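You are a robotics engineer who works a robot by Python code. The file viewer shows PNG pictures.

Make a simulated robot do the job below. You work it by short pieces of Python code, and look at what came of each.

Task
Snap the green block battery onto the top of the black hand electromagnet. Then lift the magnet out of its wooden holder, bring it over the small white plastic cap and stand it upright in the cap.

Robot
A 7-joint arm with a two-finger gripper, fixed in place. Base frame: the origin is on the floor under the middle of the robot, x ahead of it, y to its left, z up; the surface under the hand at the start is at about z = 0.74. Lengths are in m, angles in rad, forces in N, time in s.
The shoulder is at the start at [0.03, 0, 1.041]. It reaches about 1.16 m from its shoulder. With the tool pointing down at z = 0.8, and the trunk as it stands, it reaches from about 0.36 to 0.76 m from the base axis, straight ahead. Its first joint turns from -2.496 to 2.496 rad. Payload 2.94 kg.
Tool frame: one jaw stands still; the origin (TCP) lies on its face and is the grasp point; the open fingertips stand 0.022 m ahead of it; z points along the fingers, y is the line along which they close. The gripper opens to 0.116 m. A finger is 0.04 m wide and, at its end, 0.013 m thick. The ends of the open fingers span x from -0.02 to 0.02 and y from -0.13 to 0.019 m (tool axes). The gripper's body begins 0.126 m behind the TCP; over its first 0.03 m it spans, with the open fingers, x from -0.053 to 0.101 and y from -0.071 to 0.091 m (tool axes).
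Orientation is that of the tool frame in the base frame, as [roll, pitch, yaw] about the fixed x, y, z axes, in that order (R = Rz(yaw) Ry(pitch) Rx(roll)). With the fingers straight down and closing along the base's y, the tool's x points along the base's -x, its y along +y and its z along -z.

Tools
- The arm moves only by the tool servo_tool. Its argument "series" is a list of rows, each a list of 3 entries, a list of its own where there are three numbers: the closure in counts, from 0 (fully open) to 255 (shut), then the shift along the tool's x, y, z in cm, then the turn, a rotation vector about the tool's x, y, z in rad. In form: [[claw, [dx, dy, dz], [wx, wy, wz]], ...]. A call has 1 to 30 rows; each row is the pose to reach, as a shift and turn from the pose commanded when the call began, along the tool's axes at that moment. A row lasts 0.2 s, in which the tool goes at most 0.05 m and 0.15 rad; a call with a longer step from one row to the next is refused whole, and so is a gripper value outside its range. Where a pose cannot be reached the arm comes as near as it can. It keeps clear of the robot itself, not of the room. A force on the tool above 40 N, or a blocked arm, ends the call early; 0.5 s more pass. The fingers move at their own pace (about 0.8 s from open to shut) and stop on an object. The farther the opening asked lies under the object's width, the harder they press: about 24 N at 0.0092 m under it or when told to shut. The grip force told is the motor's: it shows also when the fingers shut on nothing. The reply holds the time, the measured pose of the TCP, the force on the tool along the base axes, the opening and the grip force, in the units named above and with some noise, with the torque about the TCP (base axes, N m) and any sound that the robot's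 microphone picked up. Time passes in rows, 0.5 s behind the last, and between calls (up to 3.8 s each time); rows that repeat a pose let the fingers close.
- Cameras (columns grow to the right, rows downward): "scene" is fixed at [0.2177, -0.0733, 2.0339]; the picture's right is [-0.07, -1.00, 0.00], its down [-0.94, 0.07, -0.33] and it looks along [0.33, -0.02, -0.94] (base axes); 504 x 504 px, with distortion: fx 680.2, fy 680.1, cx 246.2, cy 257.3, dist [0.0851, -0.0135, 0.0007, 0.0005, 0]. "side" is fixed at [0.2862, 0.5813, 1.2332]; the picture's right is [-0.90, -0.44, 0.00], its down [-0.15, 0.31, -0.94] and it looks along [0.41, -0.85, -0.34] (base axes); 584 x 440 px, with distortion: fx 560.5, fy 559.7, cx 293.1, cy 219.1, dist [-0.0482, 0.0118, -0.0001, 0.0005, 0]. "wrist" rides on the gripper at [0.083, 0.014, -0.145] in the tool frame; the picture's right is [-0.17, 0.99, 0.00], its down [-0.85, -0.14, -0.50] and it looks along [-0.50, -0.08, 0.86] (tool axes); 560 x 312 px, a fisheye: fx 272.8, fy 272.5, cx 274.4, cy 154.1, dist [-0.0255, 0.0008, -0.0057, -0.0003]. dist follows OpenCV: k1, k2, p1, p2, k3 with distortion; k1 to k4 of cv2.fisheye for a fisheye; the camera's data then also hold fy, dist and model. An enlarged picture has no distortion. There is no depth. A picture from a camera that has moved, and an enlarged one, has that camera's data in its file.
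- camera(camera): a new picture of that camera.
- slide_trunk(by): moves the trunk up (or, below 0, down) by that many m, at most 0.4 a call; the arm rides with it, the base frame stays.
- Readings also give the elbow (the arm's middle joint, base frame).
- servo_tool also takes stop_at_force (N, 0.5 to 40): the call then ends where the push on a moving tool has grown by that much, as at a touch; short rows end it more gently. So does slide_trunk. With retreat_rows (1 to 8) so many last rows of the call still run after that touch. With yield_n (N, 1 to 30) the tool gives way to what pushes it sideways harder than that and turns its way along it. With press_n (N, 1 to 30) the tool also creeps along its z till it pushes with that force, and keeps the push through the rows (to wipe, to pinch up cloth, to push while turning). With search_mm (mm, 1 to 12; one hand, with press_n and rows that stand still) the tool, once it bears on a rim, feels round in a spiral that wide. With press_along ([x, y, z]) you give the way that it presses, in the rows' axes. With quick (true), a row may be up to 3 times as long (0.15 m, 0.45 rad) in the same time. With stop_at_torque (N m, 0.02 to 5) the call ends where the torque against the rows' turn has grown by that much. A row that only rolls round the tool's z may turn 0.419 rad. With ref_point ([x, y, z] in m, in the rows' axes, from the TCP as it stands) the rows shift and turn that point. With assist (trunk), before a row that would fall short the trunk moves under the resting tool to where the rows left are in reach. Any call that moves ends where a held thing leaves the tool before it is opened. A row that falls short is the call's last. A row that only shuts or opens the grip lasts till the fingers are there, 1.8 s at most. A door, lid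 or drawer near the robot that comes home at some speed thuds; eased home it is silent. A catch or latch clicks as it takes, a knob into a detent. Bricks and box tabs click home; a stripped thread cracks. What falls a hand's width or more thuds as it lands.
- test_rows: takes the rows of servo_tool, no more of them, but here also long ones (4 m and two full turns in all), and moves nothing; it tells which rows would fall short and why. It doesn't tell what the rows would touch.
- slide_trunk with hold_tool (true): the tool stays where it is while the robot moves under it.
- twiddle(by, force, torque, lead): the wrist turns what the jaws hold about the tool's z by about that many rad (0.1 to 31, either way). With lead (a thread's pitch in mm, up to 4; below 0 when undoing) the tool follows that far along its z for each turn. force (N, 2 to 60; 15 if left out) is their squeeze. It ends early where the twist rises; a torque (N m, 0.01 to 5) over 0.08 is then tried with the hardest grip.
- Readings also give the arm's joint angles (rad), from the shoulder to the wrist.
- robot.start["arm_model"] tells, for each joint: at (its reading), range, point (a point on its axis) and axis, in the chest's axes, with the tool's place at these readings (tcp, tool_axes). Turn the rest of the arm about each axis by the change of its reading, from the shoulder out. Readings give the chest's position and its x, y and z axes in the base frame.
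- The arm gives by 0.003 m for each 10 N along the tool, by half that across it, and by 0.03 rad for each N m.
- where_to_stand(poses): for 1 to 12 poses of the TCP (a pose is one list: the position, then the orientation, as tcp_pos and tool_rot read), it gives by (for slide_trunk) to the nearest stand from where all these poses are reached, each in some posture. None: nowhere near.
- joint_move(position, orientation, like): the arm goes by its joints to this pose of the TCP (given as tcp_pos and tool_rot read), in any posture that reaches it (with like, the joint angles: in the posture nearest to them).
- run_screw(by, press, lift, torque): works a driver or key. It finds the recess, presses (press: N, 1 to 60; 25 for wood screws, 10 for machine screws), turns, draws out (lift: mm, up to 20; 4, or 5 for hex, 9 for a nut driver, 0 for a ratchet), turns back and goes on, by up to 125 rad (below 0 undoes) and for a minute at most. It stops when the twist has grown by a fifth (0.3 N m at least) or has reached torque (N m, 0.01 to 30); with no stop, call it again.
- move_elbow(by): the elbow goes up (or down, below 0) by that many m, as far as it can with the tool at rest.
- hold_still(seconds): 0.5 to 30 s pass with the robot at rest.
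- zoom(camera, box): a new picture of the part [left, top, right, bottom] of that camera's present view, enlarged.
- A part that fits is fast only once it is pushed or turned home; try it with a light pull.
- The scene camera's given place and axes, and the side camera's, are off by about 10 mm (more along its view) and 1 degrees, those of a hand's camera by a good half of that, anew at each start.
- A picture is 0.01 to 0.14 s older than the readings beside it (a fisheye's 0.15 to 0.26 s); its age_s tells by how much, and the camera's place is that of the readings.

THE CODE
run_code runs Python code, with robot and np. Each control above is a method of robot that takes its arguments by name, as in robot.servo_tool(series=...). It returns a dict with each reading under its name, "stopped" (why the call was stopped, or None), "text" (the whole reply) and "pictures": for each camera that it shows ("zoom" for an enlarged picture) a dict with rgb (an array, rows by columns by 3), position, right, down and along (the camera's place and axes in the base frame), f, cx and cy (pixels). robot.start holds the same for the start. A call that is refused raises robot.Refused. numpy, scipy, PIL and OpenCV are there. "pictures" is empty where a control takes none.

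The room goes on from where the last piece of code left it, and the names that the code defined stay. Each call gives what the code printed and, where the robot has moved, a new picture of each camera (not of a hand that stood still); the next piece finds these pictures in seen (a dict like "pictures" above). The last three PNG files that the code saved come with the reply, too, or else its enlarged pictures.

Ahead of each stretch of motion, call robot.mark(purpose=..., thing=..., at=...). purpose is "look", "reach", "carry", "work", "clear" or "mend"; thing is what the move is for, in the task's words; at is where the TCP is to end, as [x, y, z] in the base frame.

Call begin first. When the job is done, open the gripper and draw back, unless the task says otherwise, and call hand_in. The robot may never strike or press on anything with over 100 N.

Request:
begin()

```text
The code runs in /workdir/runs/start0.
time: 0.0
tcp_pos: [0.583, 0.1887, 1.02]
tool_rot: [-3.139, -0.002, 3.141]
ft_force: [-0.2, 0.1, -0.3]
ft_torque: [0.01, 0.0, 0.02]
width: 0.1162
grasp_force: 0.0
joint angles: [-0.127, 0.251, -0.166, 0.286, 0.255, 0.408, 0.272]
elbow: [0.3909, 0.1343, 1.4419]
trunk travel left (down, up): [-0.22, 0.27]
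chest position: [0.0017, 0.0012, 1.1243]
chest axes: [[1.0, -0.0002, -0.0019], [0.0002, 1.0, -0.0007], [0.0019, 0.0007, 1.0]]
at 0 s; pictures: scene, wrist, side
```

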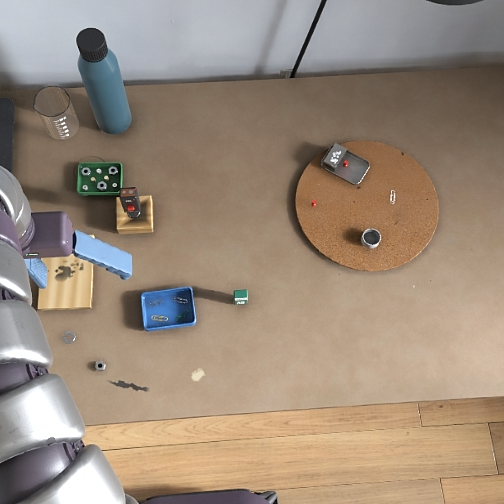

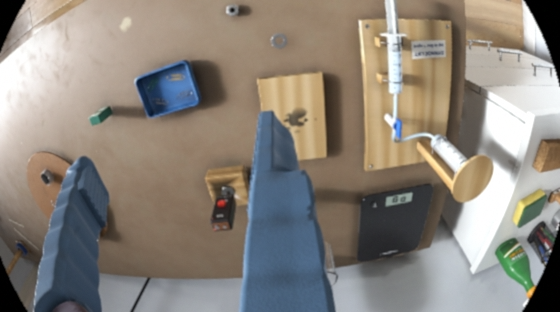

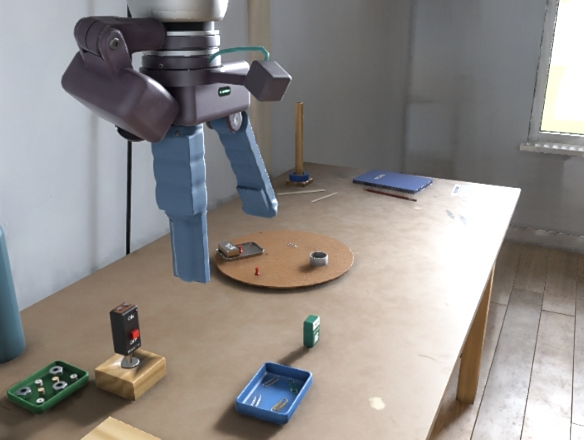

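```python
from PIL import Image
import cv2, json
print({k:v for k,v in robot.start.items() if k not in ('pictures',)})
def sv(r,name,key='zoom'):
    p=r['pictures'][key]
    Image.fromarray(p['rgb']).save(name)
    print(name,p['rgb'].shape,{k:v for k,v in p.items() if k!='rgb'})
    return p
z1=sv(robot.zoom(camera='side',box=[80,295,180,405]),'a.png')
z2=sv(robot.zoom(camera='side',box=[275,295,350,370]),'b.png')
z3=sv(robot.zoom(camera='side',box=[280,222,355,297]),'c.png')
```

```text
{'stopped': None, 'text': 'time: 0.0\ntcp_pos: [0.583, 0.1887, 1.02]\ntool_rot: [-3.139, -0.002, 3.141]\nft_force: [-0.2, 0.1, -0.3]\nft_torque: [0.01, 0.0, 0.02]\nwidth: 0.1162\ngrasp_force: 0.0\njoint angles: [-0.127, 0.251, -0.166, 0.286, 0.255, 0.408, 0.272]\nelbow: [0.3909, 0.1343, 1.4419]\ntrunk travel left (down, up): [-0.22, 0.27]\nchest position: [0.0017, 0.0012, 1.1243]\nchest axes: [[1.0, -0.0002, -0.0019], [0.0002, 1.0, -0.0007], [0.0019, 0.0007, 1.0]]', 'time': 0.0, 'tcp_pos': [0.583, 0.1887, 1.02], 'tool_rot': [-3.139, -0.002, 3.141], 'ft_force': [-0.2, 0.1, -0.3], 'ft_torque': [0.01, 0.0, 0.02], 'width': 0.1162, 'grasp_force': 0.0, 'joint angles': [-0.127, 0.251, -0.166, 0.286, 0.255, 0.408, 0.272], 'elbow': [0.3909, 0.1343, 1.4419], 'trunk travel left (down, up)': [-0.22, 0.27], 'chest position': [0.0017, 0.0012, 1.1243], 'chest axes': [[1.0, -0.0002, -0.0019], [0.0002, 1.0, -0.0007], [0.0019, 0.0007, 1.0]], 'arm_model': {'at': [-0.12741, 0.25185, -0.16598, 0.28623, 0.25429, 0.40753, 0.2714], 'range': [[-2.46091, 2.46091], [-0.41888, 0.64577], [-0.62832, 0.62832], [-0.29671, 0.64577], [-2.86234, 2.86234], [-0.68068, 0.68068], [-3.00197, 3.00197]], 'point': [[0.028, -0.0007, -0.084], [0.0771, 0.0054, 0.1269], [0.1676, 0.0283, 0.2256], [0.3869, 0.1337, 0.3142], [0.4487,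 0.1509, 0.2911], [0.5781, 0.1869, 0.1614], [0.5783, 0.1869, 0.1014]], 'axis': [[0.0019, 0.0007, -1.0], [-0.3811, 2.9757, 0.0014], [1.4463, 0.1859, -1.3688], [-1.3653, 3.6382, -0.9485], [0.9066, 0.252, -0.3384], [-0.8038, 2.8903, -0.001], [0.003, 0.0005, -1.0]], 'slides': [False, False, False, False, False, False, False], 'tcp': [0.5789, 0.187, -0.1016], 'tool_axes': [[-1.0, 0.0002, -0.003], [0.0002, 1.0, 0.0005], [0.003, 0.0005, -1.0]]}}
a.png (443, 584, 3) {'position': array([0.2862, 0.5813, 1.2332]), 'right': array([-0.8999, -0.4362,  0.    ]), 'down': array([-0.1498,  0.3091, -0.9391]), 'along': array([ 0.4096, -0.8451, -0.3435]), 'f': 2211.0, 'cx': 941.4, 'cy': -300.8, 'age_s': 0.082}
b.png (443, 584, 3) {'position': array([0.2862, 0.5813, 1.2332]), 'right': array([-0.8999, -0.4362,  0.    ]), 'down': array([-0.1498,  0.3091, -0.9391]), 'along': array([ 0.4096, -0.8451, -0.3435]), 'f': 3280.2, 'cx': 178.1, 'cy': -445.3, 'age_s': 0.082}
c.png (443, 584, 3) {'position': array([0.2862, 0.5813, 1.2332]), 'right': array([-0.8999, -0.4362,  0.    ]), 'down': array([-0.1498,  0.3091, -0.9391]), 'along': array([ 0.4096, -0.8451, -0.3435]), 'f': 3298.2, 'cx': 148.0, 'cy': -17.2, 'age_s': 0.082}
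at 0 s; pictures: a.png, b.png, c.png
```

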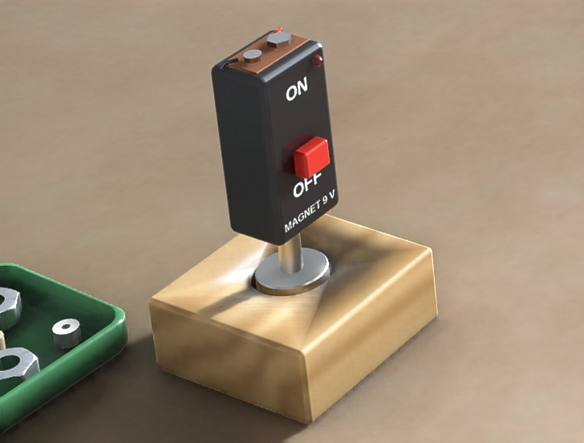

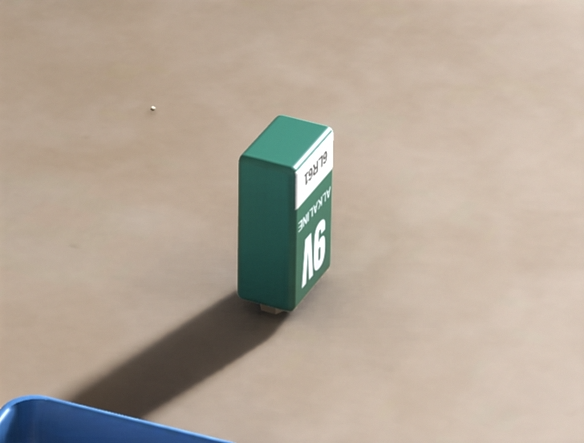

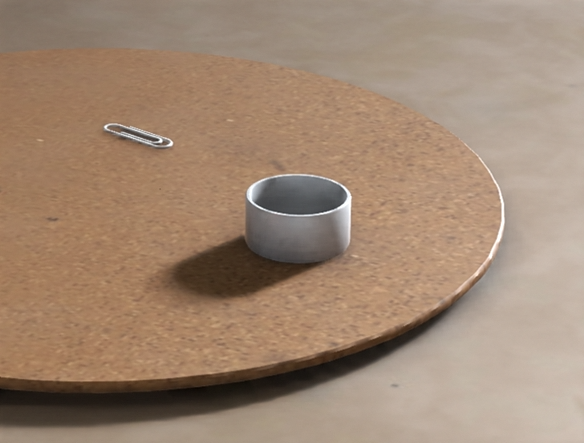

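```python
z4=sv(robot.zoom(camera='side',box=[295,330,325,355]),'a.png')
z5=sv(robot.zoom(camera='side',box=[105,297,145,327]),'b.png')
z6=sv(robot.zoom(camera='scene',box=[105,180,165,240]),'c.png')
```

```text
a.png (443, 584, 3) {'position': array([0.2862, 0.5813, 1.2332]), 'right': array([-0.8999, -0.4362,  0.    ]), 'down': array([-0.1498,  0.3091, -0.9391]), 'along': array([ 0.4096, -0.8451, -0.3435]), 'f': 8690.1, 'cx': 29.4, 'cy': -1699.5, 'age_s': 0.082}
b.png (443, 584, 3) {'position': array([0.2862, 0.5813, 1.2332]), 'right': array([-0.8999, -0.4362,  0.    ]), 'down': array([-0.1498,  0.3091, -0.9391]), 'along': array([ 0.4096, -0.8451, -0.3435]), 'f': 8036.6, 'cx': 2718.1, 'cy': -1121.2, 'age_s': 0.082}
c.png (504, 504, 3) {'position': array([ 0.2177, -0.0733,  2.0339]), 'right': array([-0.0691, -0.9976,  0.    ]), 'down': array([-0.9406,  0.0651, -0.3333]), 'along': array([ 0.3325, -0.023 , -0.9428]), 'f': 5724.4, 'cx': 1185.2, 'cy': 649.3, 'age_s': 0.094}
at 0 s; pictures: a.png, b.png, c.png
```

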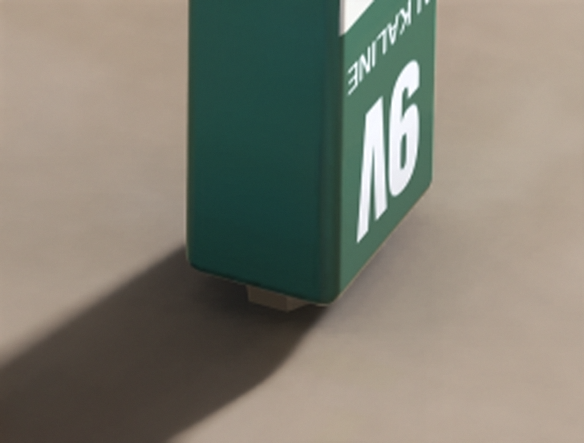

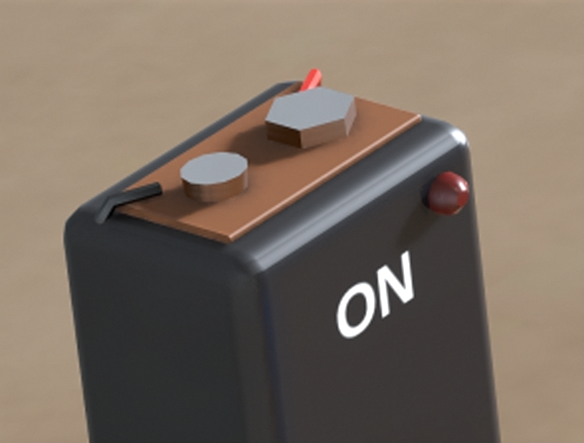

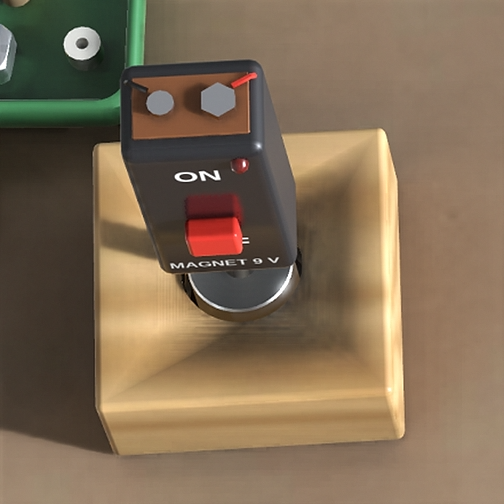

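```python
z7=sv(robot.zoom(camera='scene',box=[215,272,265,322]),'a.png')
z8=sv(robot.zoom(camera='scene',box=[335,200,410,275]),'b.png')
z9=sv(robot.zoom(camera='scene',box=[285,125,445,285]),'c.png')
```

```text
a.png (504, 504, 3) {'position': array([ 0.2177, -0.0733,  2.0339]), 'right': array([-0.0691, -0.9976,  0.    ]), 'down': array([-0.9406,  0.0651, -0.3333]), 'along': array([ 0.3325, -0.023 , -0.9428]), 'f': 6852.5, 'cx': 314.3, 'cy': -147.5, 'age_s': 0.094}
b.png (504, 504, 3) {'position': array([ 0.2177, -0.0733,  2.0339]), 'right': array([-0.0691, -0.9976,  0.    ]), 'down': array([-0.9406,  0.0651, -0.3333]), 'along': array([ 0.3325, -0.023 , -0.9428]), 'f': 4578.3, 'cx': -594.6, 'cy': 384.9, 'age_s': 0.094}
c.png (504, 504, 3) {'position': array([ 0.2177, -0.0733,  2.0339]), 'right': array([-0.0691, -0.9976,  0.    ]), 'down': array([-0.9406,  0.0651, -0.3333]), 'along': array([ 0.3325, -0.023 , -0.9428]), 'f': 2147.7, 'cx': -120.5, 'cy': 416.4, 'age_s': 0.094}
at 0 s; pictures: a.png, b.png, c.png
```

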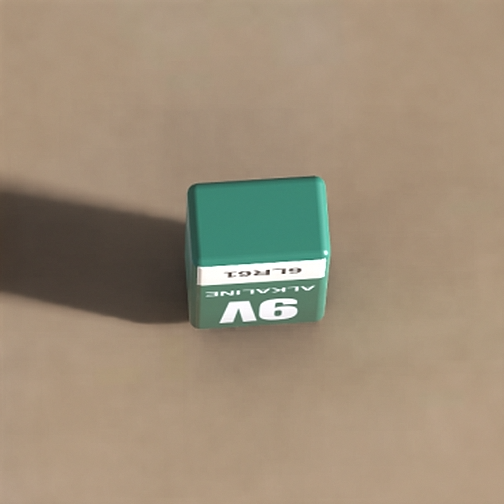

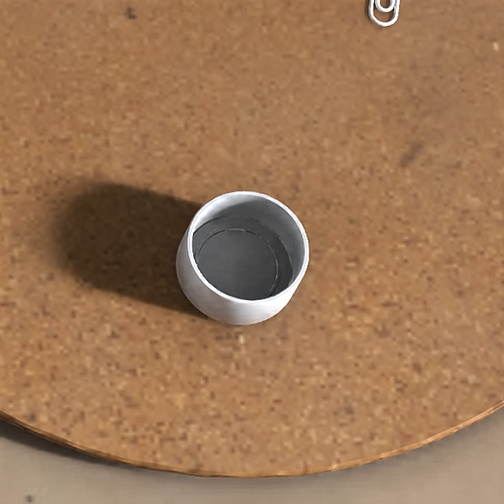

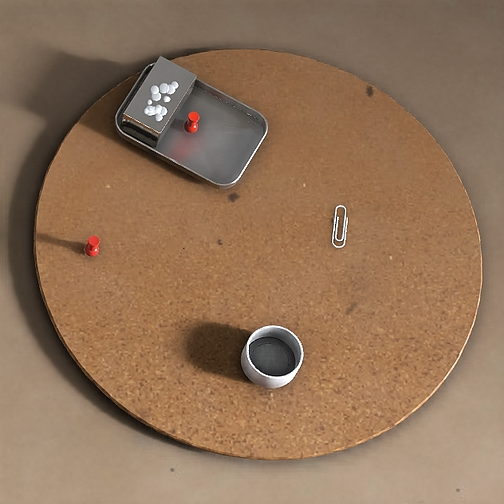

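```python
z10=sv(robot.zoom(camera='wrist',box=[75,95,130,135]),'a.png')
z11=sv(robot.zoom(camera='wrist',box=[190,160,260,240]),'b.png')
print(robot.start['pictures']['wrist'].keys(), {k:v for k,v in robot.start['pictures']['wrist'].items() if k!='rgb'})
```

```text
a.png (560, 560, 3) {'position': array([0.4992, 0.2028, 1.1667]), 'right': array([ 0.1652,  0.9863, -0.0011]), 'down': array([ 0.853 , -0.1423,  0.5021]), 'along': array([ 0.495 , -0.0838, -0.8649]), 'f': 1611.6, 'cx': 1512.6, 'cy': 567.4, 'age_s': 0.196}
b.png (560, 560, 3) {'position': array([0.4992, 0.2028, 1.1667]), 'right': array([ 0.1652,  0.9863, -0.0011]), 'down': array([ 0.853 , -0.1423,  0.5021]), 'along': array([ 0.495 , -0.0838, -0.8649]), 'f': 1762.6, 'cx': 619.8, 'cy': -38.7, 'age_s': 0.196}
dict_keys(['position', 'right', 'down', 'along', 'f', 'cx', 'cy', 'fy', 'dist', 'model', 'age_s', 'rgb']) {'position': array([0.4992, 0.2028, 1.1667]), 'right': array([ 0.1652,  0.9863, -0.0011]), 'down': array([ 0.853 , -0.1423,  0.5021]), 'along': array([ 0.495 , -0.0838, -0.8649]), 'f': 272.8, 'cx': 274.4, 'cy': 154.1, 'fy': 272.5, 'dist': array([-0.0255,  0.0008, -0.0057, -0.0003]), 'model': 'fisheye', 'age_s': 0.196}
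at 0 s; pictures: a.png, b.png
```

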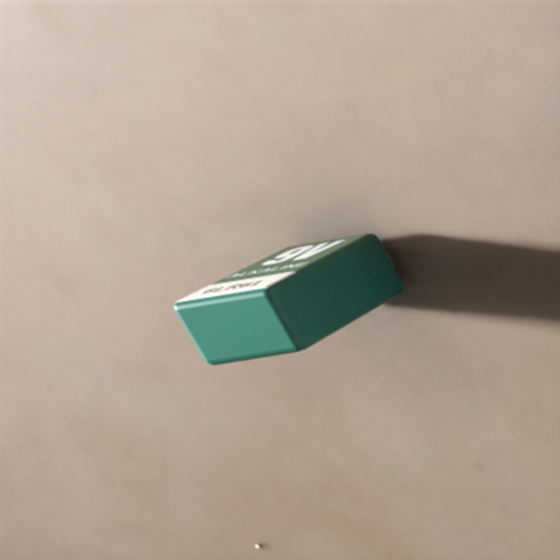

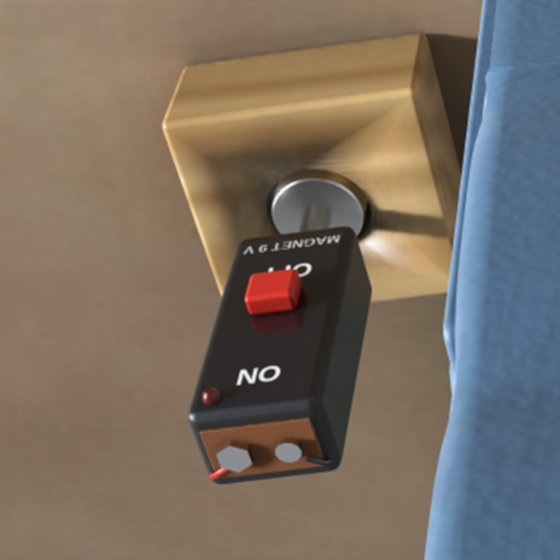

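```python
z12=sv(robot.zoom(camera='scene',box=[20,220,240,440]),'a.png')
z13=sv(robot.zoom(camera='side',box=[200,100,480,310]),'b.png')
z14=sv(robot.zoom(camera='scene',box=[355,222,387,254]),'c.png')
```

```text
a.png (504, 504, 3) {'position': array([ 0.2177, -0.0733,  2.0339]), 'right': array([-0.0691, -0.9976,  0.    ]), 'down': array([-0.9406,  0.0651, -0.3333]), 'along': array([ 0.3325, -0.023 , -0.9428]), 'f': 1566.5, 'cx': 517.2, 'cy': 85.9, 'age_s': 0.094}
b.png (443, 584, 3) {'position': array([0.2862, 0.5813, 1.2332]), 'right': array([-0.8999, -0.4362,  0.    ]), 'down': array([-0.1498,  0.3091, -0.9391]), 'along': array([ 0.4096, -0.8451, -0.3435]), 'f': 1162.2, 'cx': 193.7, 'cy': 250.8, 'age_s': 0.082}
c.png (504, 504, 3) {'position': array([ 0.2177, -0.0733,  2.0339]), 'right': array([-0.0691, -0.9976,  0.    ]), 'down': array([-0.9406,  0.0651, -0.3333]), 'along': array([ 0.3325, -0.023 , -0.9428]), 'f': 10651.8, 'cx': -1695.8, 'cy': 553.7, 'age_s': 0.094}
at 0 s; pictures: a.png, b.png, c.png
```

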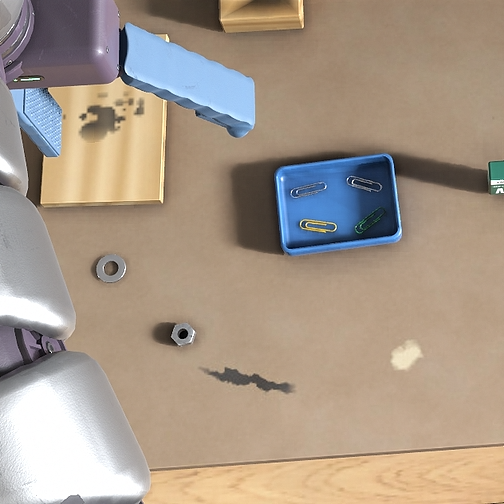

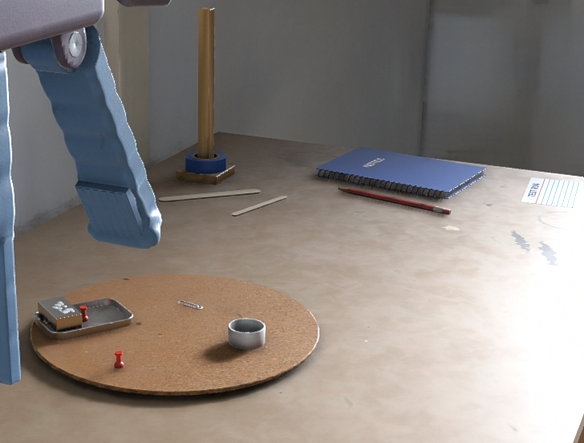

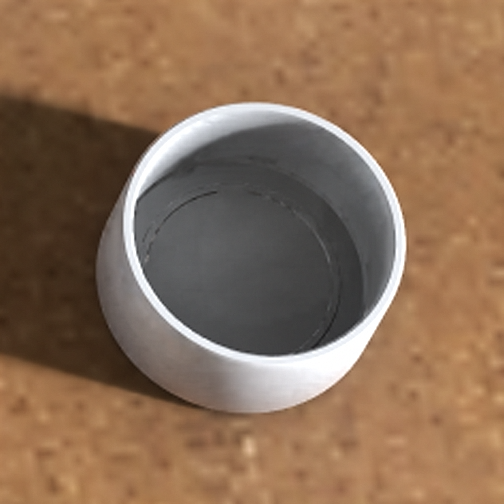

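```python
np.set_printoptions(precision=4,suppress=True)
from scipy.spatial.transform import Rotation as Rot
from scipy.optimize import least_squares
def ray(p,u,v):
    d=np.array(p['along'])+np.array(p['right'])*(u-p['cx'])/p['f']+np.array(p['down'])*(v-p['cy'])/p['f']
    return np.array(p['position']),d/np.linalg.norm(d)
def tri(obs):
    A=np.zeros((3,3));b=np.zeros(3);rs=[ray(*o) for o in obs]
    for o,d in rs:
        M=np.eye(3)-np.outer(d,d);A+=M;b+=M@o
    X=np.linalg.solve(A,b)
    return X,[round(float(np.linalg.norm(np.cross(X-o,d))*1000),1) for o,d in rs]
def onz(p,u,v,z):
    o,d=ray(p,u,v);return o+d*(z-o[2])/d[2]
def proj(p,X):
    d=np.array(X)-p['position'];z=d@p['along']
    return np.array([p['cx']+p['f']*(d@p['right'])/z,p['cy']+p['f']*(d@p['down'])/z])
P={'round':[(z5,214,168),(z6,160,102),(z11,288,453)],
'hex':[(z5,310,108),(z6,218,98),(z11,233,459)],
'led':[(z5,447,192),(z6,240,165),(z11,210,396)],
'b++':[(z2,239,157),(z7,188,183),(z10,300,350)],
'b+-':[(z2,278,116),(z7,323,176),(z10,211,365)],
'b--':[(z2,333,127),(z7,330,254),(z10,174,306)],
'b-+':[(z2,296,168),(z7,194,262),(z10,269,289)],
'h-+top':[(z1,304,352),(z6,98,404),(z11,413,95)],
'h--top':[(z1,433,249),(z6,399,388),(z11,163,125)],
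'h-+bot':[(z1,309,423),(z6,113,455),(z11,424,34)],
'h--bot':[(z1,438,315),(z6,404,437),(z11,186,66)],
'h++top':[(z1,150,299),(z6,94,144)],
'cap':[(z3,298.5,194.5),(z8,248,246)]}
for k,o in P.items():
    print(k,*tri(o), '| side+scene',*tri(o[:2]), *(('| scene+wrist',*tri(o[1:]),'| side+wrist',*tri([o[0],o[2]])) if len(o)>2 else ()))
```

```text
round [0.7624 0.1037 0.8888] [10.7, 10.7, 17.9] | side+scene [0.7632 0.1135 0.8831] [3.8, 3.8] | scene+wrist [0.7394 0.1035 0.9271] [7.3, 7.3] | side+wrist [0.8066 0.0668 0.8481] [0.9, 0.9]
hex [0.7622 0.0915 0.889 ] [10.9, 10.3, 17.7] | side+scene [0.7635 0.1008 0.8828] [3.8, 3.8] | scene+wrist [0.7403 0.0918 0.9257] [7.0, 7.0] | side+wrist [0.8075 0.0523 0.8472] [0.8, 0.8]
led [0.7497 0.0884 0.8819] [10.9, 9.8, 17.6] | side+scene [0.7508 0.0976 0.8755] [3.3, 3.3] | scene+wrist [0.7276 0.089  0.9204] [6.0, 6.0] | side+wrist [0.7938 0.0488 0.8391] [0.3, 0.3]
b++ [ 0.5877 -0.08    0.8176] [10.8, 6.3, 15.4] | side+scene [ 0.5869 -0.0751  0.8079] [0.4, 0.4] | scene+wrist [ 0.5818 -0.0753  0.8436] [5.8, 5.8] | side+wrist [ 0.6113 -0.1374  0.7701] [4.4, 4.4]
b+- [ 0.588  -0.1045  0.816 ] [10.3, 6.0, 14.6] | side+scene [ 0.5872 -0.1003  0.8065] [0.7, 0.7] | scene+wrist [ 0.5828 -0.0999  0.8394] [6.0, 6.0] | side+wrist [ 0.6113 -0.1632  0.7697] [4.3, 4.3]
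b-- [ 0.5732 -0.1049  0.8161] [10.0, 6.2, 14.6] | side+scene [ 0.5719 -0.1005  0.807 ] [0.7, 0.7] | scene+wrist [ 0.5687 -0.1004  0.8387] [6.5, 6.5] | side+wrist [ 0.594  -0.1616  0.7715] [4.2, 4.2]
b-+ [ 0.5727 -0.0802  0.8175] [10.0, 6.4, 14.8] | side+scene [ 0.5713 -0.0752  0.8087] [0.4, 0.4] | scene+wrist [ 0.568  -0.0757  0.8417] [6.4, 6.4] | side+wrist [ 0.5932 -0.1337  0.7733] [3.9, 3.9]
h-+top [0.7296 0.1309 0.803 ] [10.9, 12.6, 20.3] | side+scene [0.7271 0.1425 0.7996] [3.7, 3.7] | scene+wrist [0.6964 0.1293 0.872 ] [4.3, 4.3] | side+wrist [0.7674 0.0981 0.7557] [0.4, 0.4]
h--top [0.7294 0.0649 0.8017] [11.2, 9.3, 17.9] | side+scene [0.7292 0.0739 0.795 ] [2.6, 2.6] | scene+wrist [0.7062 0.0674 0.8516] [2.1, 2.1] | side+wrist [0.7691 0.024  0.7518] [0.3, 0.3]
h-+bot [0.7286 0.1321 0.7765] [10.8, 12.8, 21.1] | side+scene [0.7257 0.1442 0.7736] [2.6, 2.6] | scene+wrist [0.6926 0.1299 0.8537] [3.3, 3.3] | side+wrist [0.7669 0.099  0.7261] [0.5, 0.5]
h--bot [0.7279 0.0665 0.7765] [11.5, 9.9, 19.0] | side+scene [0.7274 0.0762 0.77  ] [2.2, 2.2] | scene+wrist [0.7027 0.0691 0.8329] [1.4, 1.4] | side+wrist [0.7684 0.0249 0.7229] [0.7, 0.7]
h++top [0.7928 0.1426 0.7995] [4.3, 4.3] | side+scene [0.7928 0.1426 0.7995] [4.3, 4.3]
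cap [ 0.6829 -0.3521  0.7873] [0.3, 0.3] | side+scene [ 0.6829 -0.3521  0.7873] [0.3, 0.3]
at 0 s; pictures: none, as the robot has not moved
```

```python
f1=sv(robot.zoom(camera='side',box=[110,95,330,295]),'a.png')
f2=sv(robot.zoom(camera='scene',box=[15,190,145,320]),'b.png')
f3=sv(robot.zoom(camera='wrist',box=[220,95,340,215]),'c.png')
for pos in [[0.58,-0.085,0.79],[0.785,0.09,0.93],[0.785,0.09,0.86],[0.785,0.09,0.95],[0.69,-0.355,0.86],[0.69,-0.355,0.92]]:
    print(pos,robot.where_to_stand(poses=[pos+[np.pi,0,np.pi]])['text'])
```

```text
a.png (443, 584, 3) {'position': array([0.2862, 0.5813, 1.2332]), 'right': array([-0.8999, -0.4362,  0.    ]), 'down': array([-0.1498,  0.3091, -0.9391]), 'along': array([ 0.4096, -0.8451, -0.3435]), 'f': 1230.3, 'cx': 453.8, 'cy': 274.8, 'age_s': 0.082}
b.png (504, 504, 3) {'position': array([ 0.2177, -0.0733,  2.0339]), 'right': array([-0.0691, -0.9976,  0.    ]), 'down': array([-0.9406,  0.0651, -0.3333]), 'along': array([ 0.3325, -0.023 , -0.9428]), 'f': 2644.6, 'cx': 893.5, 'cy': 260.9, 'age_s': 0.094}
c.png (560, 560, 3) {'position': array([0.4992, 0.2028, 1.1667]), 'right': array([ 0.1652,  0.9863, -0.0011]), 'down': array([ 0.853 , -0.1423,  0.5021]), 'along': array([ 0.495 , -0.0838, -0.8649]), 'f': 1223.5, 'cx': 252.8, 'cy': 275.5, 'age_s': 0.196}
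[0.58, -0.085, 0.79] by: 0.0
[0.785, 0.09, 0.93] by: None
[0.785, 0.09, 0.86] by: None
[0.785, 0.09, 0.95] by: None
[0.69, -0.355, 0.86] by: None
[0.69, -0.355, 0.92] by: None
at 0 s; pictures: scene, wrist, side, a.png, b.png, c.png
```

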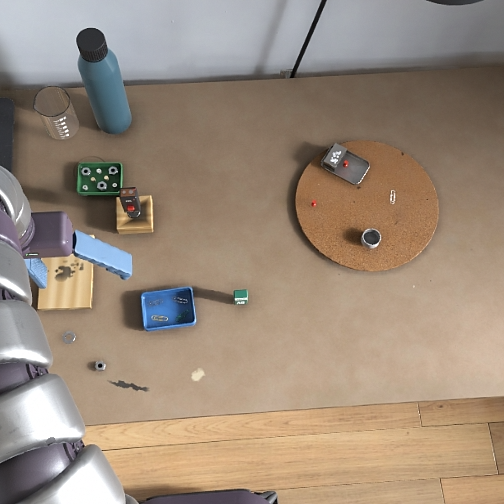

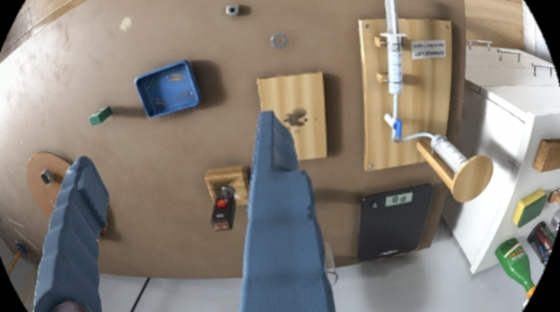

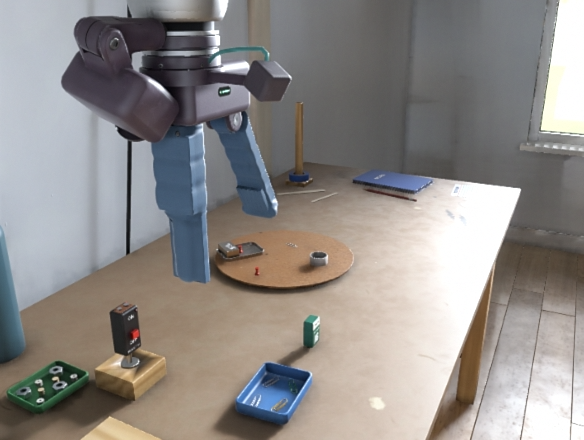

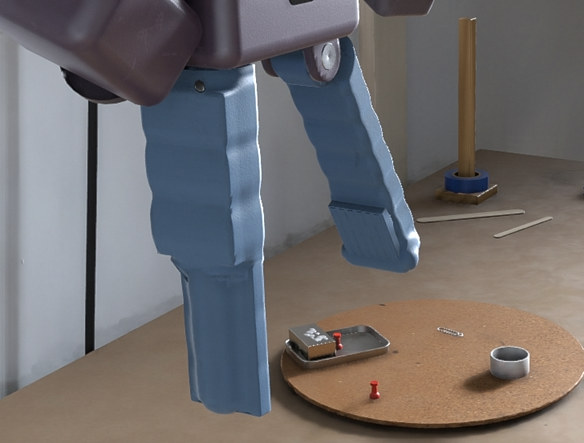

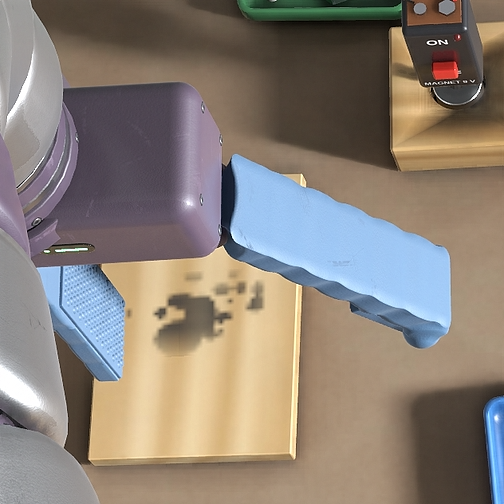

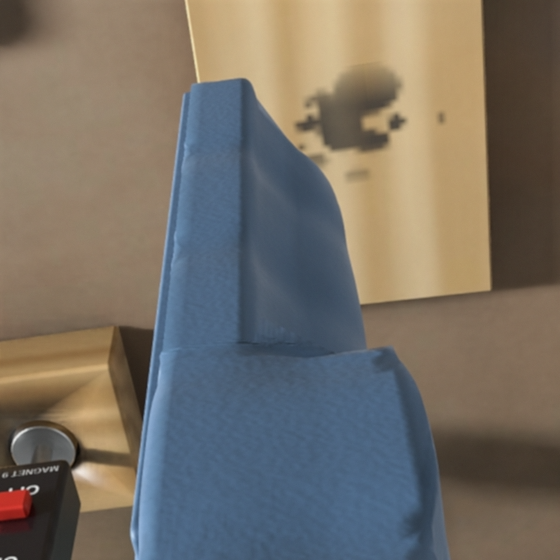

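```python
def Rtool(pitch,yaw=0):
    # fingers lean forward by pitch (rad); closing axis along base y turned by yaw
    R0=np.array([[-1,0,0],[0,1,0],[0,0,-1.]])
    return Rot.from_euler('z',yaw).as_matrix()@Rot.from_euler('y',-pitch).as_matrix()@R0
def rpy(R): return list(Rot.from_matrix(R).as_euler('xyz'))
print(Rtool(0.5))
for th in [10,15,20,25,30,35,40,45]:
    out=[]
    for pos,yaw in [([0.58,-0.075,0.78],0),([0.58,-0.075,0.9],0),([0.79,0.10,0.91],0),([0.79,0.10,0.84],0),([0.79,0.10,0.95],0),([0.70,-0.355,0.84],0),([0.70,-0.355,0.92],0),([0.70,-0.355,0.84],-0.4),([0.70,-0.355,0.92],-0.4)]:
        out.append(robot.where_to_stand(poses=[pos+rpy(Rtool(np.radians(th),yaw))])['text'][4:])
    print(th,out)
def onplane(p,u,v,n,c):
    o,d=ray(p,u,v);n=np.array(n,float);return o+d*(c-o@n)/(d@n)
T0=np.array(robot.start['tcp_pos']);R0=Rot.from_euler('xyz',robot.start['tool_rot']).as_matrix()
for nm,u,v,x in [('pivot',329,58,0.563),('tip',410,260,0.563),('tipend',408,271,0.563),('padtopnear',378,215,0.565),('padbotnear',397,258,0.565),('padtopfar',328,206,0.601),('padbotfar',348,250,0.601),('fixtip',271,411,0.563),('fixtip2',260,416,0.563),('fixfar',191,398,0.603)]:
    print(nm,R0.T@(onplane(f1,u,v,[1,0,0],x)-T0))
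for q in [[0.02,0,0.022],[-0.02,0,0.022],[0.02,0.013,0.022],[-0.02,0.013,0.022]]:
    X=T0+R0@np.array(q);print(q,proj(f1,X),proj(f2,X),proj(f3,X))
```

```text
[[-0.8776  0.      0.4794]
 [ 0.      1.      0.    ]
 [-0.4794  0.     -0.8776]]
10 ['0.0', '0.0', '0.1', '0.0', '0.1', '0.0', '0.1', '0.0', '0.1']
15 ['0.0', '0.0', '0.0', '0.0', '0.0', '0.0', '0.0', '0.0', '0.0']
20 ['0.0', '0.0', '0.0', '0.0', '0.0', '0.0', '0.0', '0.0', '0.0']
25 ['0.0', '0.0', '0.0', '0.0', '0.0', '0.0', '0.0', '0.0', '0.0']
30 ['0.0', '0.0', '0.0', '0.0', '0.0', '0.0', '0.0', '0.0', '0.0']
35 ['0.0', '0.0', '0.0', '0.0', '0.0', '0.0', '0.0', '0.0', '0.0']
40 ['0.0', '0.0', '0.0', '0.0', '0.0', '0.0', '0.0', '0.0', '0.0']
45 ['0.0', '0.0', '0.0', '0.0', '0.0', '0.0', '0.0', '0.0', '0.0']
pivot [ 0.0202 -0.0567 -0.1196]
tip [ 0.0199 -0.1276 -0.0055]
tipend [ 0.0199 -0.1252 -0.0003]
padtopnear [ 0.018  -0.0994 -0.0371]
padbotnear [ 0.0179 -0.1175 -0.0094]
padtopfar [-0.018  -0.1123 -0.0333]
padbotfar [-0.0181 -0.1302 -0.0044]
fixtip [0.02   0.0006 0.022 ]
fixtip2 [0.02   0.0087 0.0207]
fixfar [-0.02    0.0035  0.023 ]
[0.02, 0, 0.022] [271.8591 410.5032] [198.6328 352.4113] [230.6522  81.7372]
[-0.02, 0, 0.022] [195.7454 392.9544] [200.4962 260.8007] [273.4578 311.2252]
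[0.02, 0.013, 0.022] [254.4196 423.0667] [166.8552 354.5061] [318.879   67.7658]
[-0.02, 0.013, 0.022] [177.2737 404.7672] [169.1059 262.8479] [353.0339 299.888 ]
at 0 s; pictures: scene, wrist, side
```

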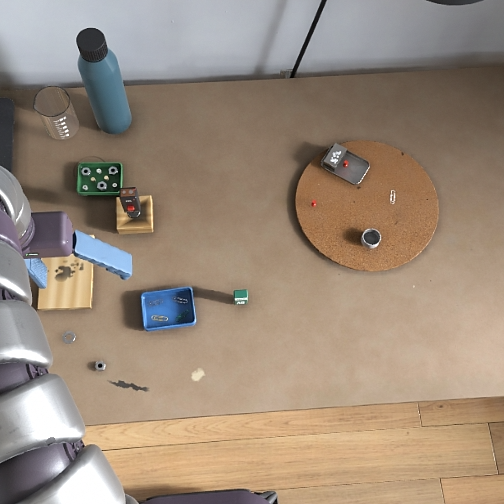

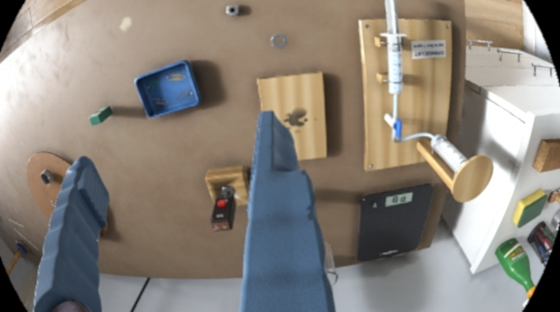

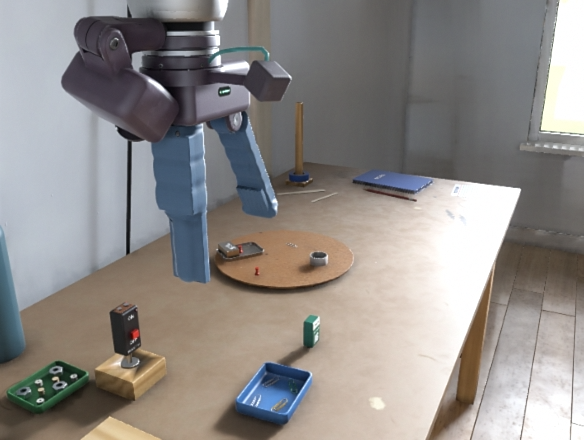

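```python
# bundle adjustment: views tagged with camera name and tool pose
def pose_of(r): return np.array(r['tcp_pos']),Rot.from_euler('xyz',r['tool_rot']).as_matrix()
def tag(p,cam,k):
    p['cam']=cam;p['k']=k;return p
POSES={0:(T0,R0)}
for p in (z1,z2,z3,z4,z5,z13,f1): tag(p,'side',0)
for p in (z6,z7,z8,z9,z12,z14,f2): tag(p,'scene',0)
for p in (z10,z11,f3): tag(p,'wrist',0)
CI={'scene':0,'side':1,'wrist':2}
def corr(p,E,D=None):
    e=E[CI[p['cam']]]
    C=np.stack([p['right'],p['down'],p['along']],1)
    U,_,Vt=np.linalg.svd(C);C=U@Vt
    pos=np.array(p['position'])+C@e[:3];C2=C@Rot.from_rotvec(e[3:]).as_matrix()
    if p['cam']=='wrist' and D is not None and p['k'] in D:
        d=D[p['k']];T=POSES[p['k']][0];Q=Rot.from_rotvec(d[3:]).as_matrix()
        pos=T+d[:3]+Q@(pos-T);C2=Q@C2
    return dict(position=pos,right=C2[:,0],down=C2[:,1],along=C2[:,2],f=p['f'],cx=p['cx'],cy=p['cy'])
TP={'tipA':([0.02,0,0.022],0.0012,[(f1,271,411),(f2,122,379),(f3,184,92)]),
    'tipB':([-0.02,0,0.022],0.0012,[(f2,124,297)])}
def BA(P,TP,extra=None,verbose=True,spos=0.0004,srot=0.002):
    names=list(P);tn=list(TP);ks=list(POSES)
    X0=[tri(P[n])[0] for n in names]
    x0=np.concatenate([np.zeros(18),np.zeros(6*len(ks)),np.ravel(X0),np.ravel([TP[n][0] for n in tn])])
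    def unpack(x):
        E=x[:18].reshape(3,6);i=18
        D=dict(zip(ks,x[i:i+6*len(ks)].reshape(-1,6)));i+=6*len(ks)
        X=dict(zip(names,x[i:i+3*len(names)].reshape(-1,3)));i+=3*len(names)
        Q=dict(zip(tn,x[i:].reshape(-1,3)))
        return E,D,X,Q
    def res(x,rep=False):
        E,D,X,Q=unpack(x);r=[];cache={}
        def cc(p):
            if id(p) not in cache: cache[id(p)]=corr(p,E,D)
            return cache[id(p)]
        for i in range(3):
            s=0.6 if i==2 else 1
            r+=list(E[i]/(s*np.array([.01,.01,.015,.0175,.0175,.0175])))
        for k in ks: r+=list(D[k]/np.array([spos]*3+[srot]*3))
        for n in names:
            o=[]
            for p,u,v in P[n]:
                c=cc(p);dist=np.linalg.norm(X[n]-c['position'])
                sg=np.hypot(1.5,0.0003*p['f']/dist)
                e=(proj(c,X[n])-[u,v]);r+=list(e/sg);o.append(np.round(e*dist/p['f']*1000,1))
            if rep: print(n,X[n],*o)
        for n in tn:
            r+=list((Q[n]-TP[n][0])/TP[n][1]);o=[]
            for p,u,v in TP[n][2]:
                T,R=POSES[p['k']];d=D[p['k']]
                W=T+d[:3]+Rot.from_rotvec(d[3:]).as_matrix()@R@Q[n]
                c=cc(p);dist=np.linalg.norm(W-c['position'])
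                sg=np.hypot(1.5,0.0004*p['f']/dist)
                e=(proj(c,W)-[u,v]);r+=list(e/sg);o.append(np.round(e*dist/p['f']*1000,1))
            if rep: print(n,Q[n],*o)
        if extra: r+=list(extra(X))
        return np.array(r)
    s=least_squares(res,x0,x_scale=0.01,loss='soft_l1',f_scale=2.0)
    if verbose:
        res(s.x,True);print('cost',s.cost);print(unpack(s.x)[0]);print(unpack(s.x)[1])
    return unpack(s.x)
def extra(X):
    bz=np.mean([X[k][2] for k in ('b++','b+-','b--','b-+')])
    return [(X['h-+bot'][2]-0.74)/0.005,(X['h--bot'][2]-X['h-+bot'][2])/0.0005,(bz-0.048-X['h-+bot'][2])/0.002]
E,D,X,Q=BA(P,TP,extra)
```

```text
round [0.7915 0.082  0.8612] [ 0. -0.] [-0.  -0.1] [ 0.  -0.1]
hex [0.7916 0.0688 0.8612] [ 0. -0.] [0.1 0. ] [0.1 0. ]
led [0.7785 0.0653 0.8535] [0.2 0.1] [-0.1 -0.2] [0.1 0.1]
b++ [ 0.6049 -0.1142  0.7871] [ 0.3 -0.6] [0.1 0.1] [ 0.7 -0. ]
b+- [ 0.6052 -0.1401  0.7857] [ 0.2 -0. ] [-0.  -0.2] [ 0.1 -0.1]
b-- [ 0.5893 -0.1402  0.7861] [-0.1  0.1] [-0. -0.] [-0.1 -0.1]
b-+ [ 0.5889 -0.114   0.7871] [-0.4  0.2] [-0.   0.2] [-0.3  0.2]
h-+top [0.7569 0.11   0.7694] [-1.  -0.4] [0.2 0.3] [-0.  -0.2]
h--top [0.7576 0.039  0.7666] [-0.4  0.5] [-0.3  0.1] [-0.7  0.2]
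h-+bot [0.7561 0.1107 0.7401] [0.3 0.3] [ 0.3 -0.3] [ 0.4 -0.1]
h--bot [0.756  0.0405 0.74  ] [ 0.2 -0.1] [-0.3 -0.1] [-0.2  0.1]
h++top [0.8257 0.1101 0.7693] [-0.3 -0.1] [0.1 0.1]
cap [ 0.7037 -0.4013  0.7698] [0. 0.] [-0. -0.]
tipA [ 0.0187 -0.0002  0.0215] [-0.   0.1] [-0.   0.6] [0. 0.]
tipB [-0.0186 -0.      0.0225] [-0.  -0.5]
cost 12.540258508882424
[[ 0.0001 -0.0034 -0.0094  0.0087  0.0289  0.0001]
 [ 0.0002  0.0017 -0.0046  0.0065 -0.0005 -0.0018]
 [ 0.0064 -0.0002  0.0057  0.0044  0.0012 -0.0028]]
{0: array([-0.    , -0.    , -0.    , -0.0001,  0.0002,  0.0001])}
at 0 s; pictures: none, as the robot has not moved
```

```python
from scipy.interpolate import CubicSpline
CMD=[T0.copy(),Rtool(0)]
CLAW=[0]
def rows_to(pts,R1=None,claw=None,n=None,step=0.03):
    T,R=CMD
    if R1 is None:R1=R
    if claw is None: claw=CLAW[0]
    pts=np.array([T]+[np.array(p,float) for p in pts])
    # Bezier through control points
    from math import comb
    m=len(pts)-1;tt=np.linspace(0,1,400)
    B=sum(comb(m,i)*((1-tt)**(m-i)*tt**i)[:,None]*pts[i] for i in range(m+1))
    L=np.r_[0,np.cumsum(np.linalg.norm(np.diff(B,axis=0),axis=1))]
    w=Rot.from_matrix(R.T@R1).as_rotvec()
    if n is None: n=int(max(2,np.ceil(1.5*L[-1]/step),np.ceil(1.5*np.linalg.norm(w)/0.1)))
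    rows=[]
    for i in range(1,n+1):
        s=i/n;s=3*s*s-2*s**3
        p=np.array([np.interp(s*L[-1],L,B[:,j]) for j in range(3)]) if L[-1]>1e-9 else T
        rows.append([int(round(CLAW[0]+(claw-CLAW[0])*min(1,s*1.3))),[float(a) for a in R.T@(p-T)*100],[float(a) for a in w*s]])
    return rows,pts[-1],R1,claw
def go(pts,R1=None,claw=None,n=None,step=0.03,**kw):
    rows,T1,R1,claw=rows_to(pts,R1,claw,n,step)
    r=robot.servo_tool(series=rows,**kw)
    print(r['text'])
    CLAW[0]=claw
    if r['stopped']: CMD[0],CMD[1]=pose_of(r)[0],R1
    else: CMD[0],CMD[1]=T1,R1
    return r
TH=np.radians(25);RG=Rtool(TH)
tgt=[0.580,-0.104,0.845]
rows=rows_to([[0.56,-0.09,0.97],tgt],RG,125,step=0.042)[0]
t=robot.test_rows(series=rows);print(len(rows),t['text'])
```

```text
13 every row is in reach
at 0 s; pictures: scene, wrist, side
```

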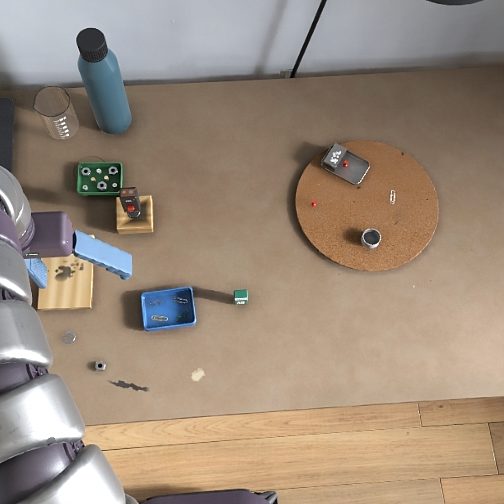

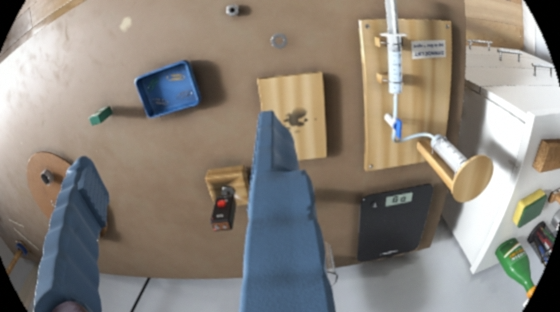

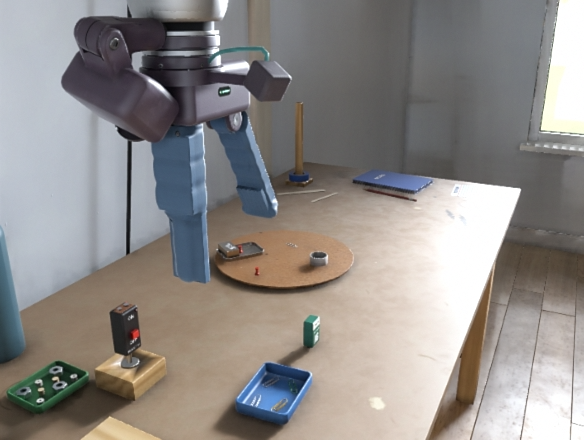

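```python
robot.mark(purpose='reach',thing='green block battery',at=[0.595,-0.114,0.777])
r=go([[0.56,-0.09,0.97],tgt],RG,125,step=0.042)
POSES[1]=pose_of(r)
```

```text
time: 3.8
tcp_pos: [0.5799, -0.1055, 0.8459]
tool_rot: [3.139, 0.438, -3.141]
ft_force: [0.2, 0.7, -0.3]
ft_torque: [0.03, -0.03, 0.0]
width: 0.0597
grasp_force: 0.0
joint angles: [0.213, 0.265, 0.096, 0.531, -0.133, -0.066, -0.244]
elbow: [0.3862, -0.1139, 1.3404]
joints allow a turn about the tool's z of: [5.061, -4.538]
trunk travel left (down, up): [-0.22, 0.27]
chest position: [0.0011, -0.0003, 1.1256]
chest axes: [[1.0, 0.0, -0.0017], [0.0, 1.0, 0.0005], [0.0017, -0.0005, 1.0]]
at 4 s; pictures: scene, wrist, side
```

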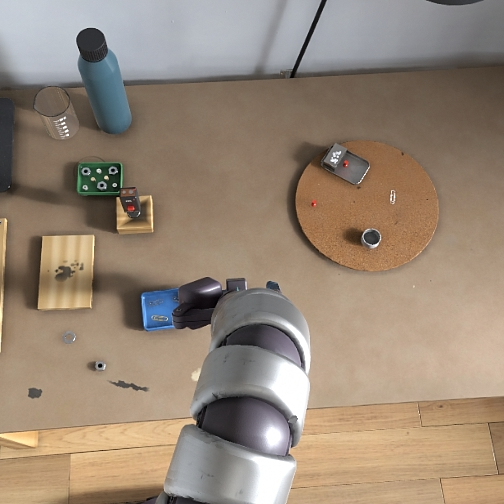

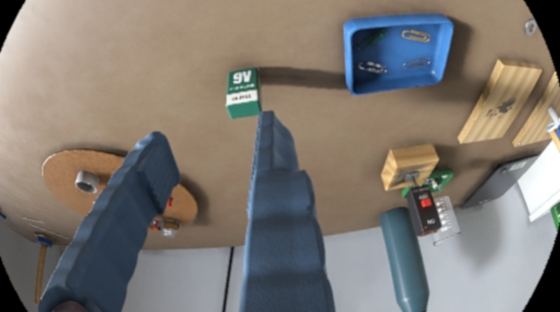

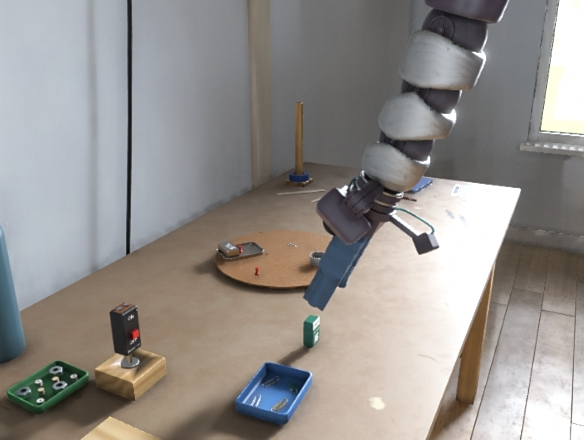

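```python
def Z(cam,box,name,k):
    r=robot.zoom(camera=cam,box=box);p=r['pictures']['zoom']
    Image.fromarray(p['rgb']).save(name)
    print(name,p['position'],p['along'],p['f'],{kk:vv for kk,vv in r.items() if kk in('tcp_pos','tool_rot')})
    return tag(p,cam,k)
w1=Z('wrist',[215,55,290,130],'a.png',1)
w2=Z('wrist',[365,135,470,240],'b.png',1)
s1=Z('side',[280,280,360,355],'c.png',1)
```

```text
a.png [ 0.4414 -0.0903  0.9424] [ 0.8168 -0.0815 -0.5711] 1864.6 {}
b.png [ 0.4414 -0.0903  0.9424] [ 0.8168 -0.0815 -0.5711] 948.8 {}
c.png [0.2862 0.5813 1.2332] [ 0.4096 -0.8451 -0.3435] 3283.8 {}
at 4 s; pictures: a.png, b.png, c.png
```

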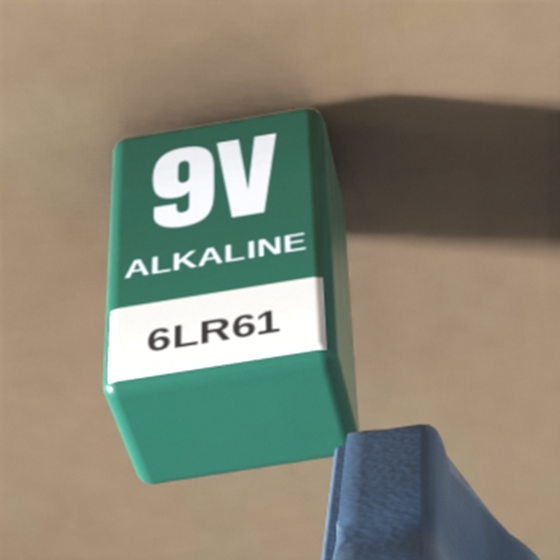

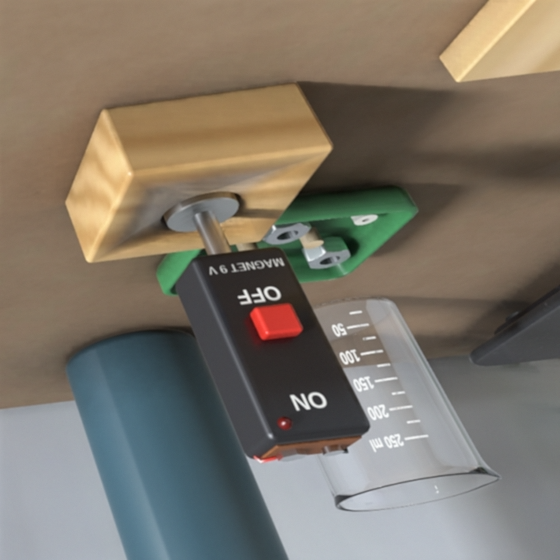

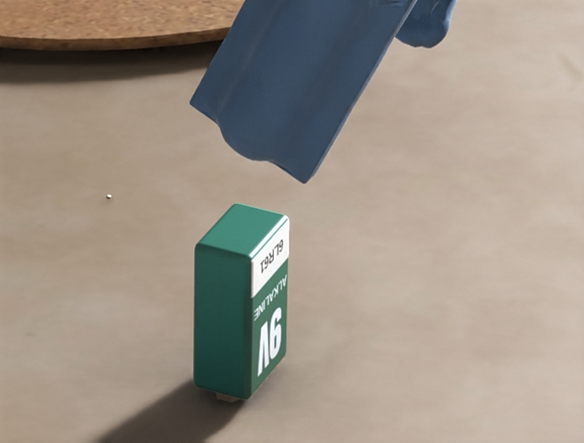

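```python
w3=Z('wrist',[65,160,110,205],'a.png',1)
w4=Z('wrist',[90,100,300,290],'b.png',1)
```

```text
a.png [ 0.4414 -0.0903  0.9424] [ 0.8168 -0.0815 -0.5711] 1793.5 {}
b.png [ 0.4414 -0.0903  0.9424] [ 0.8168 -0.0815 -0.5711] 541.6 {}
at 4 s; pictures: a.png, b.png
```

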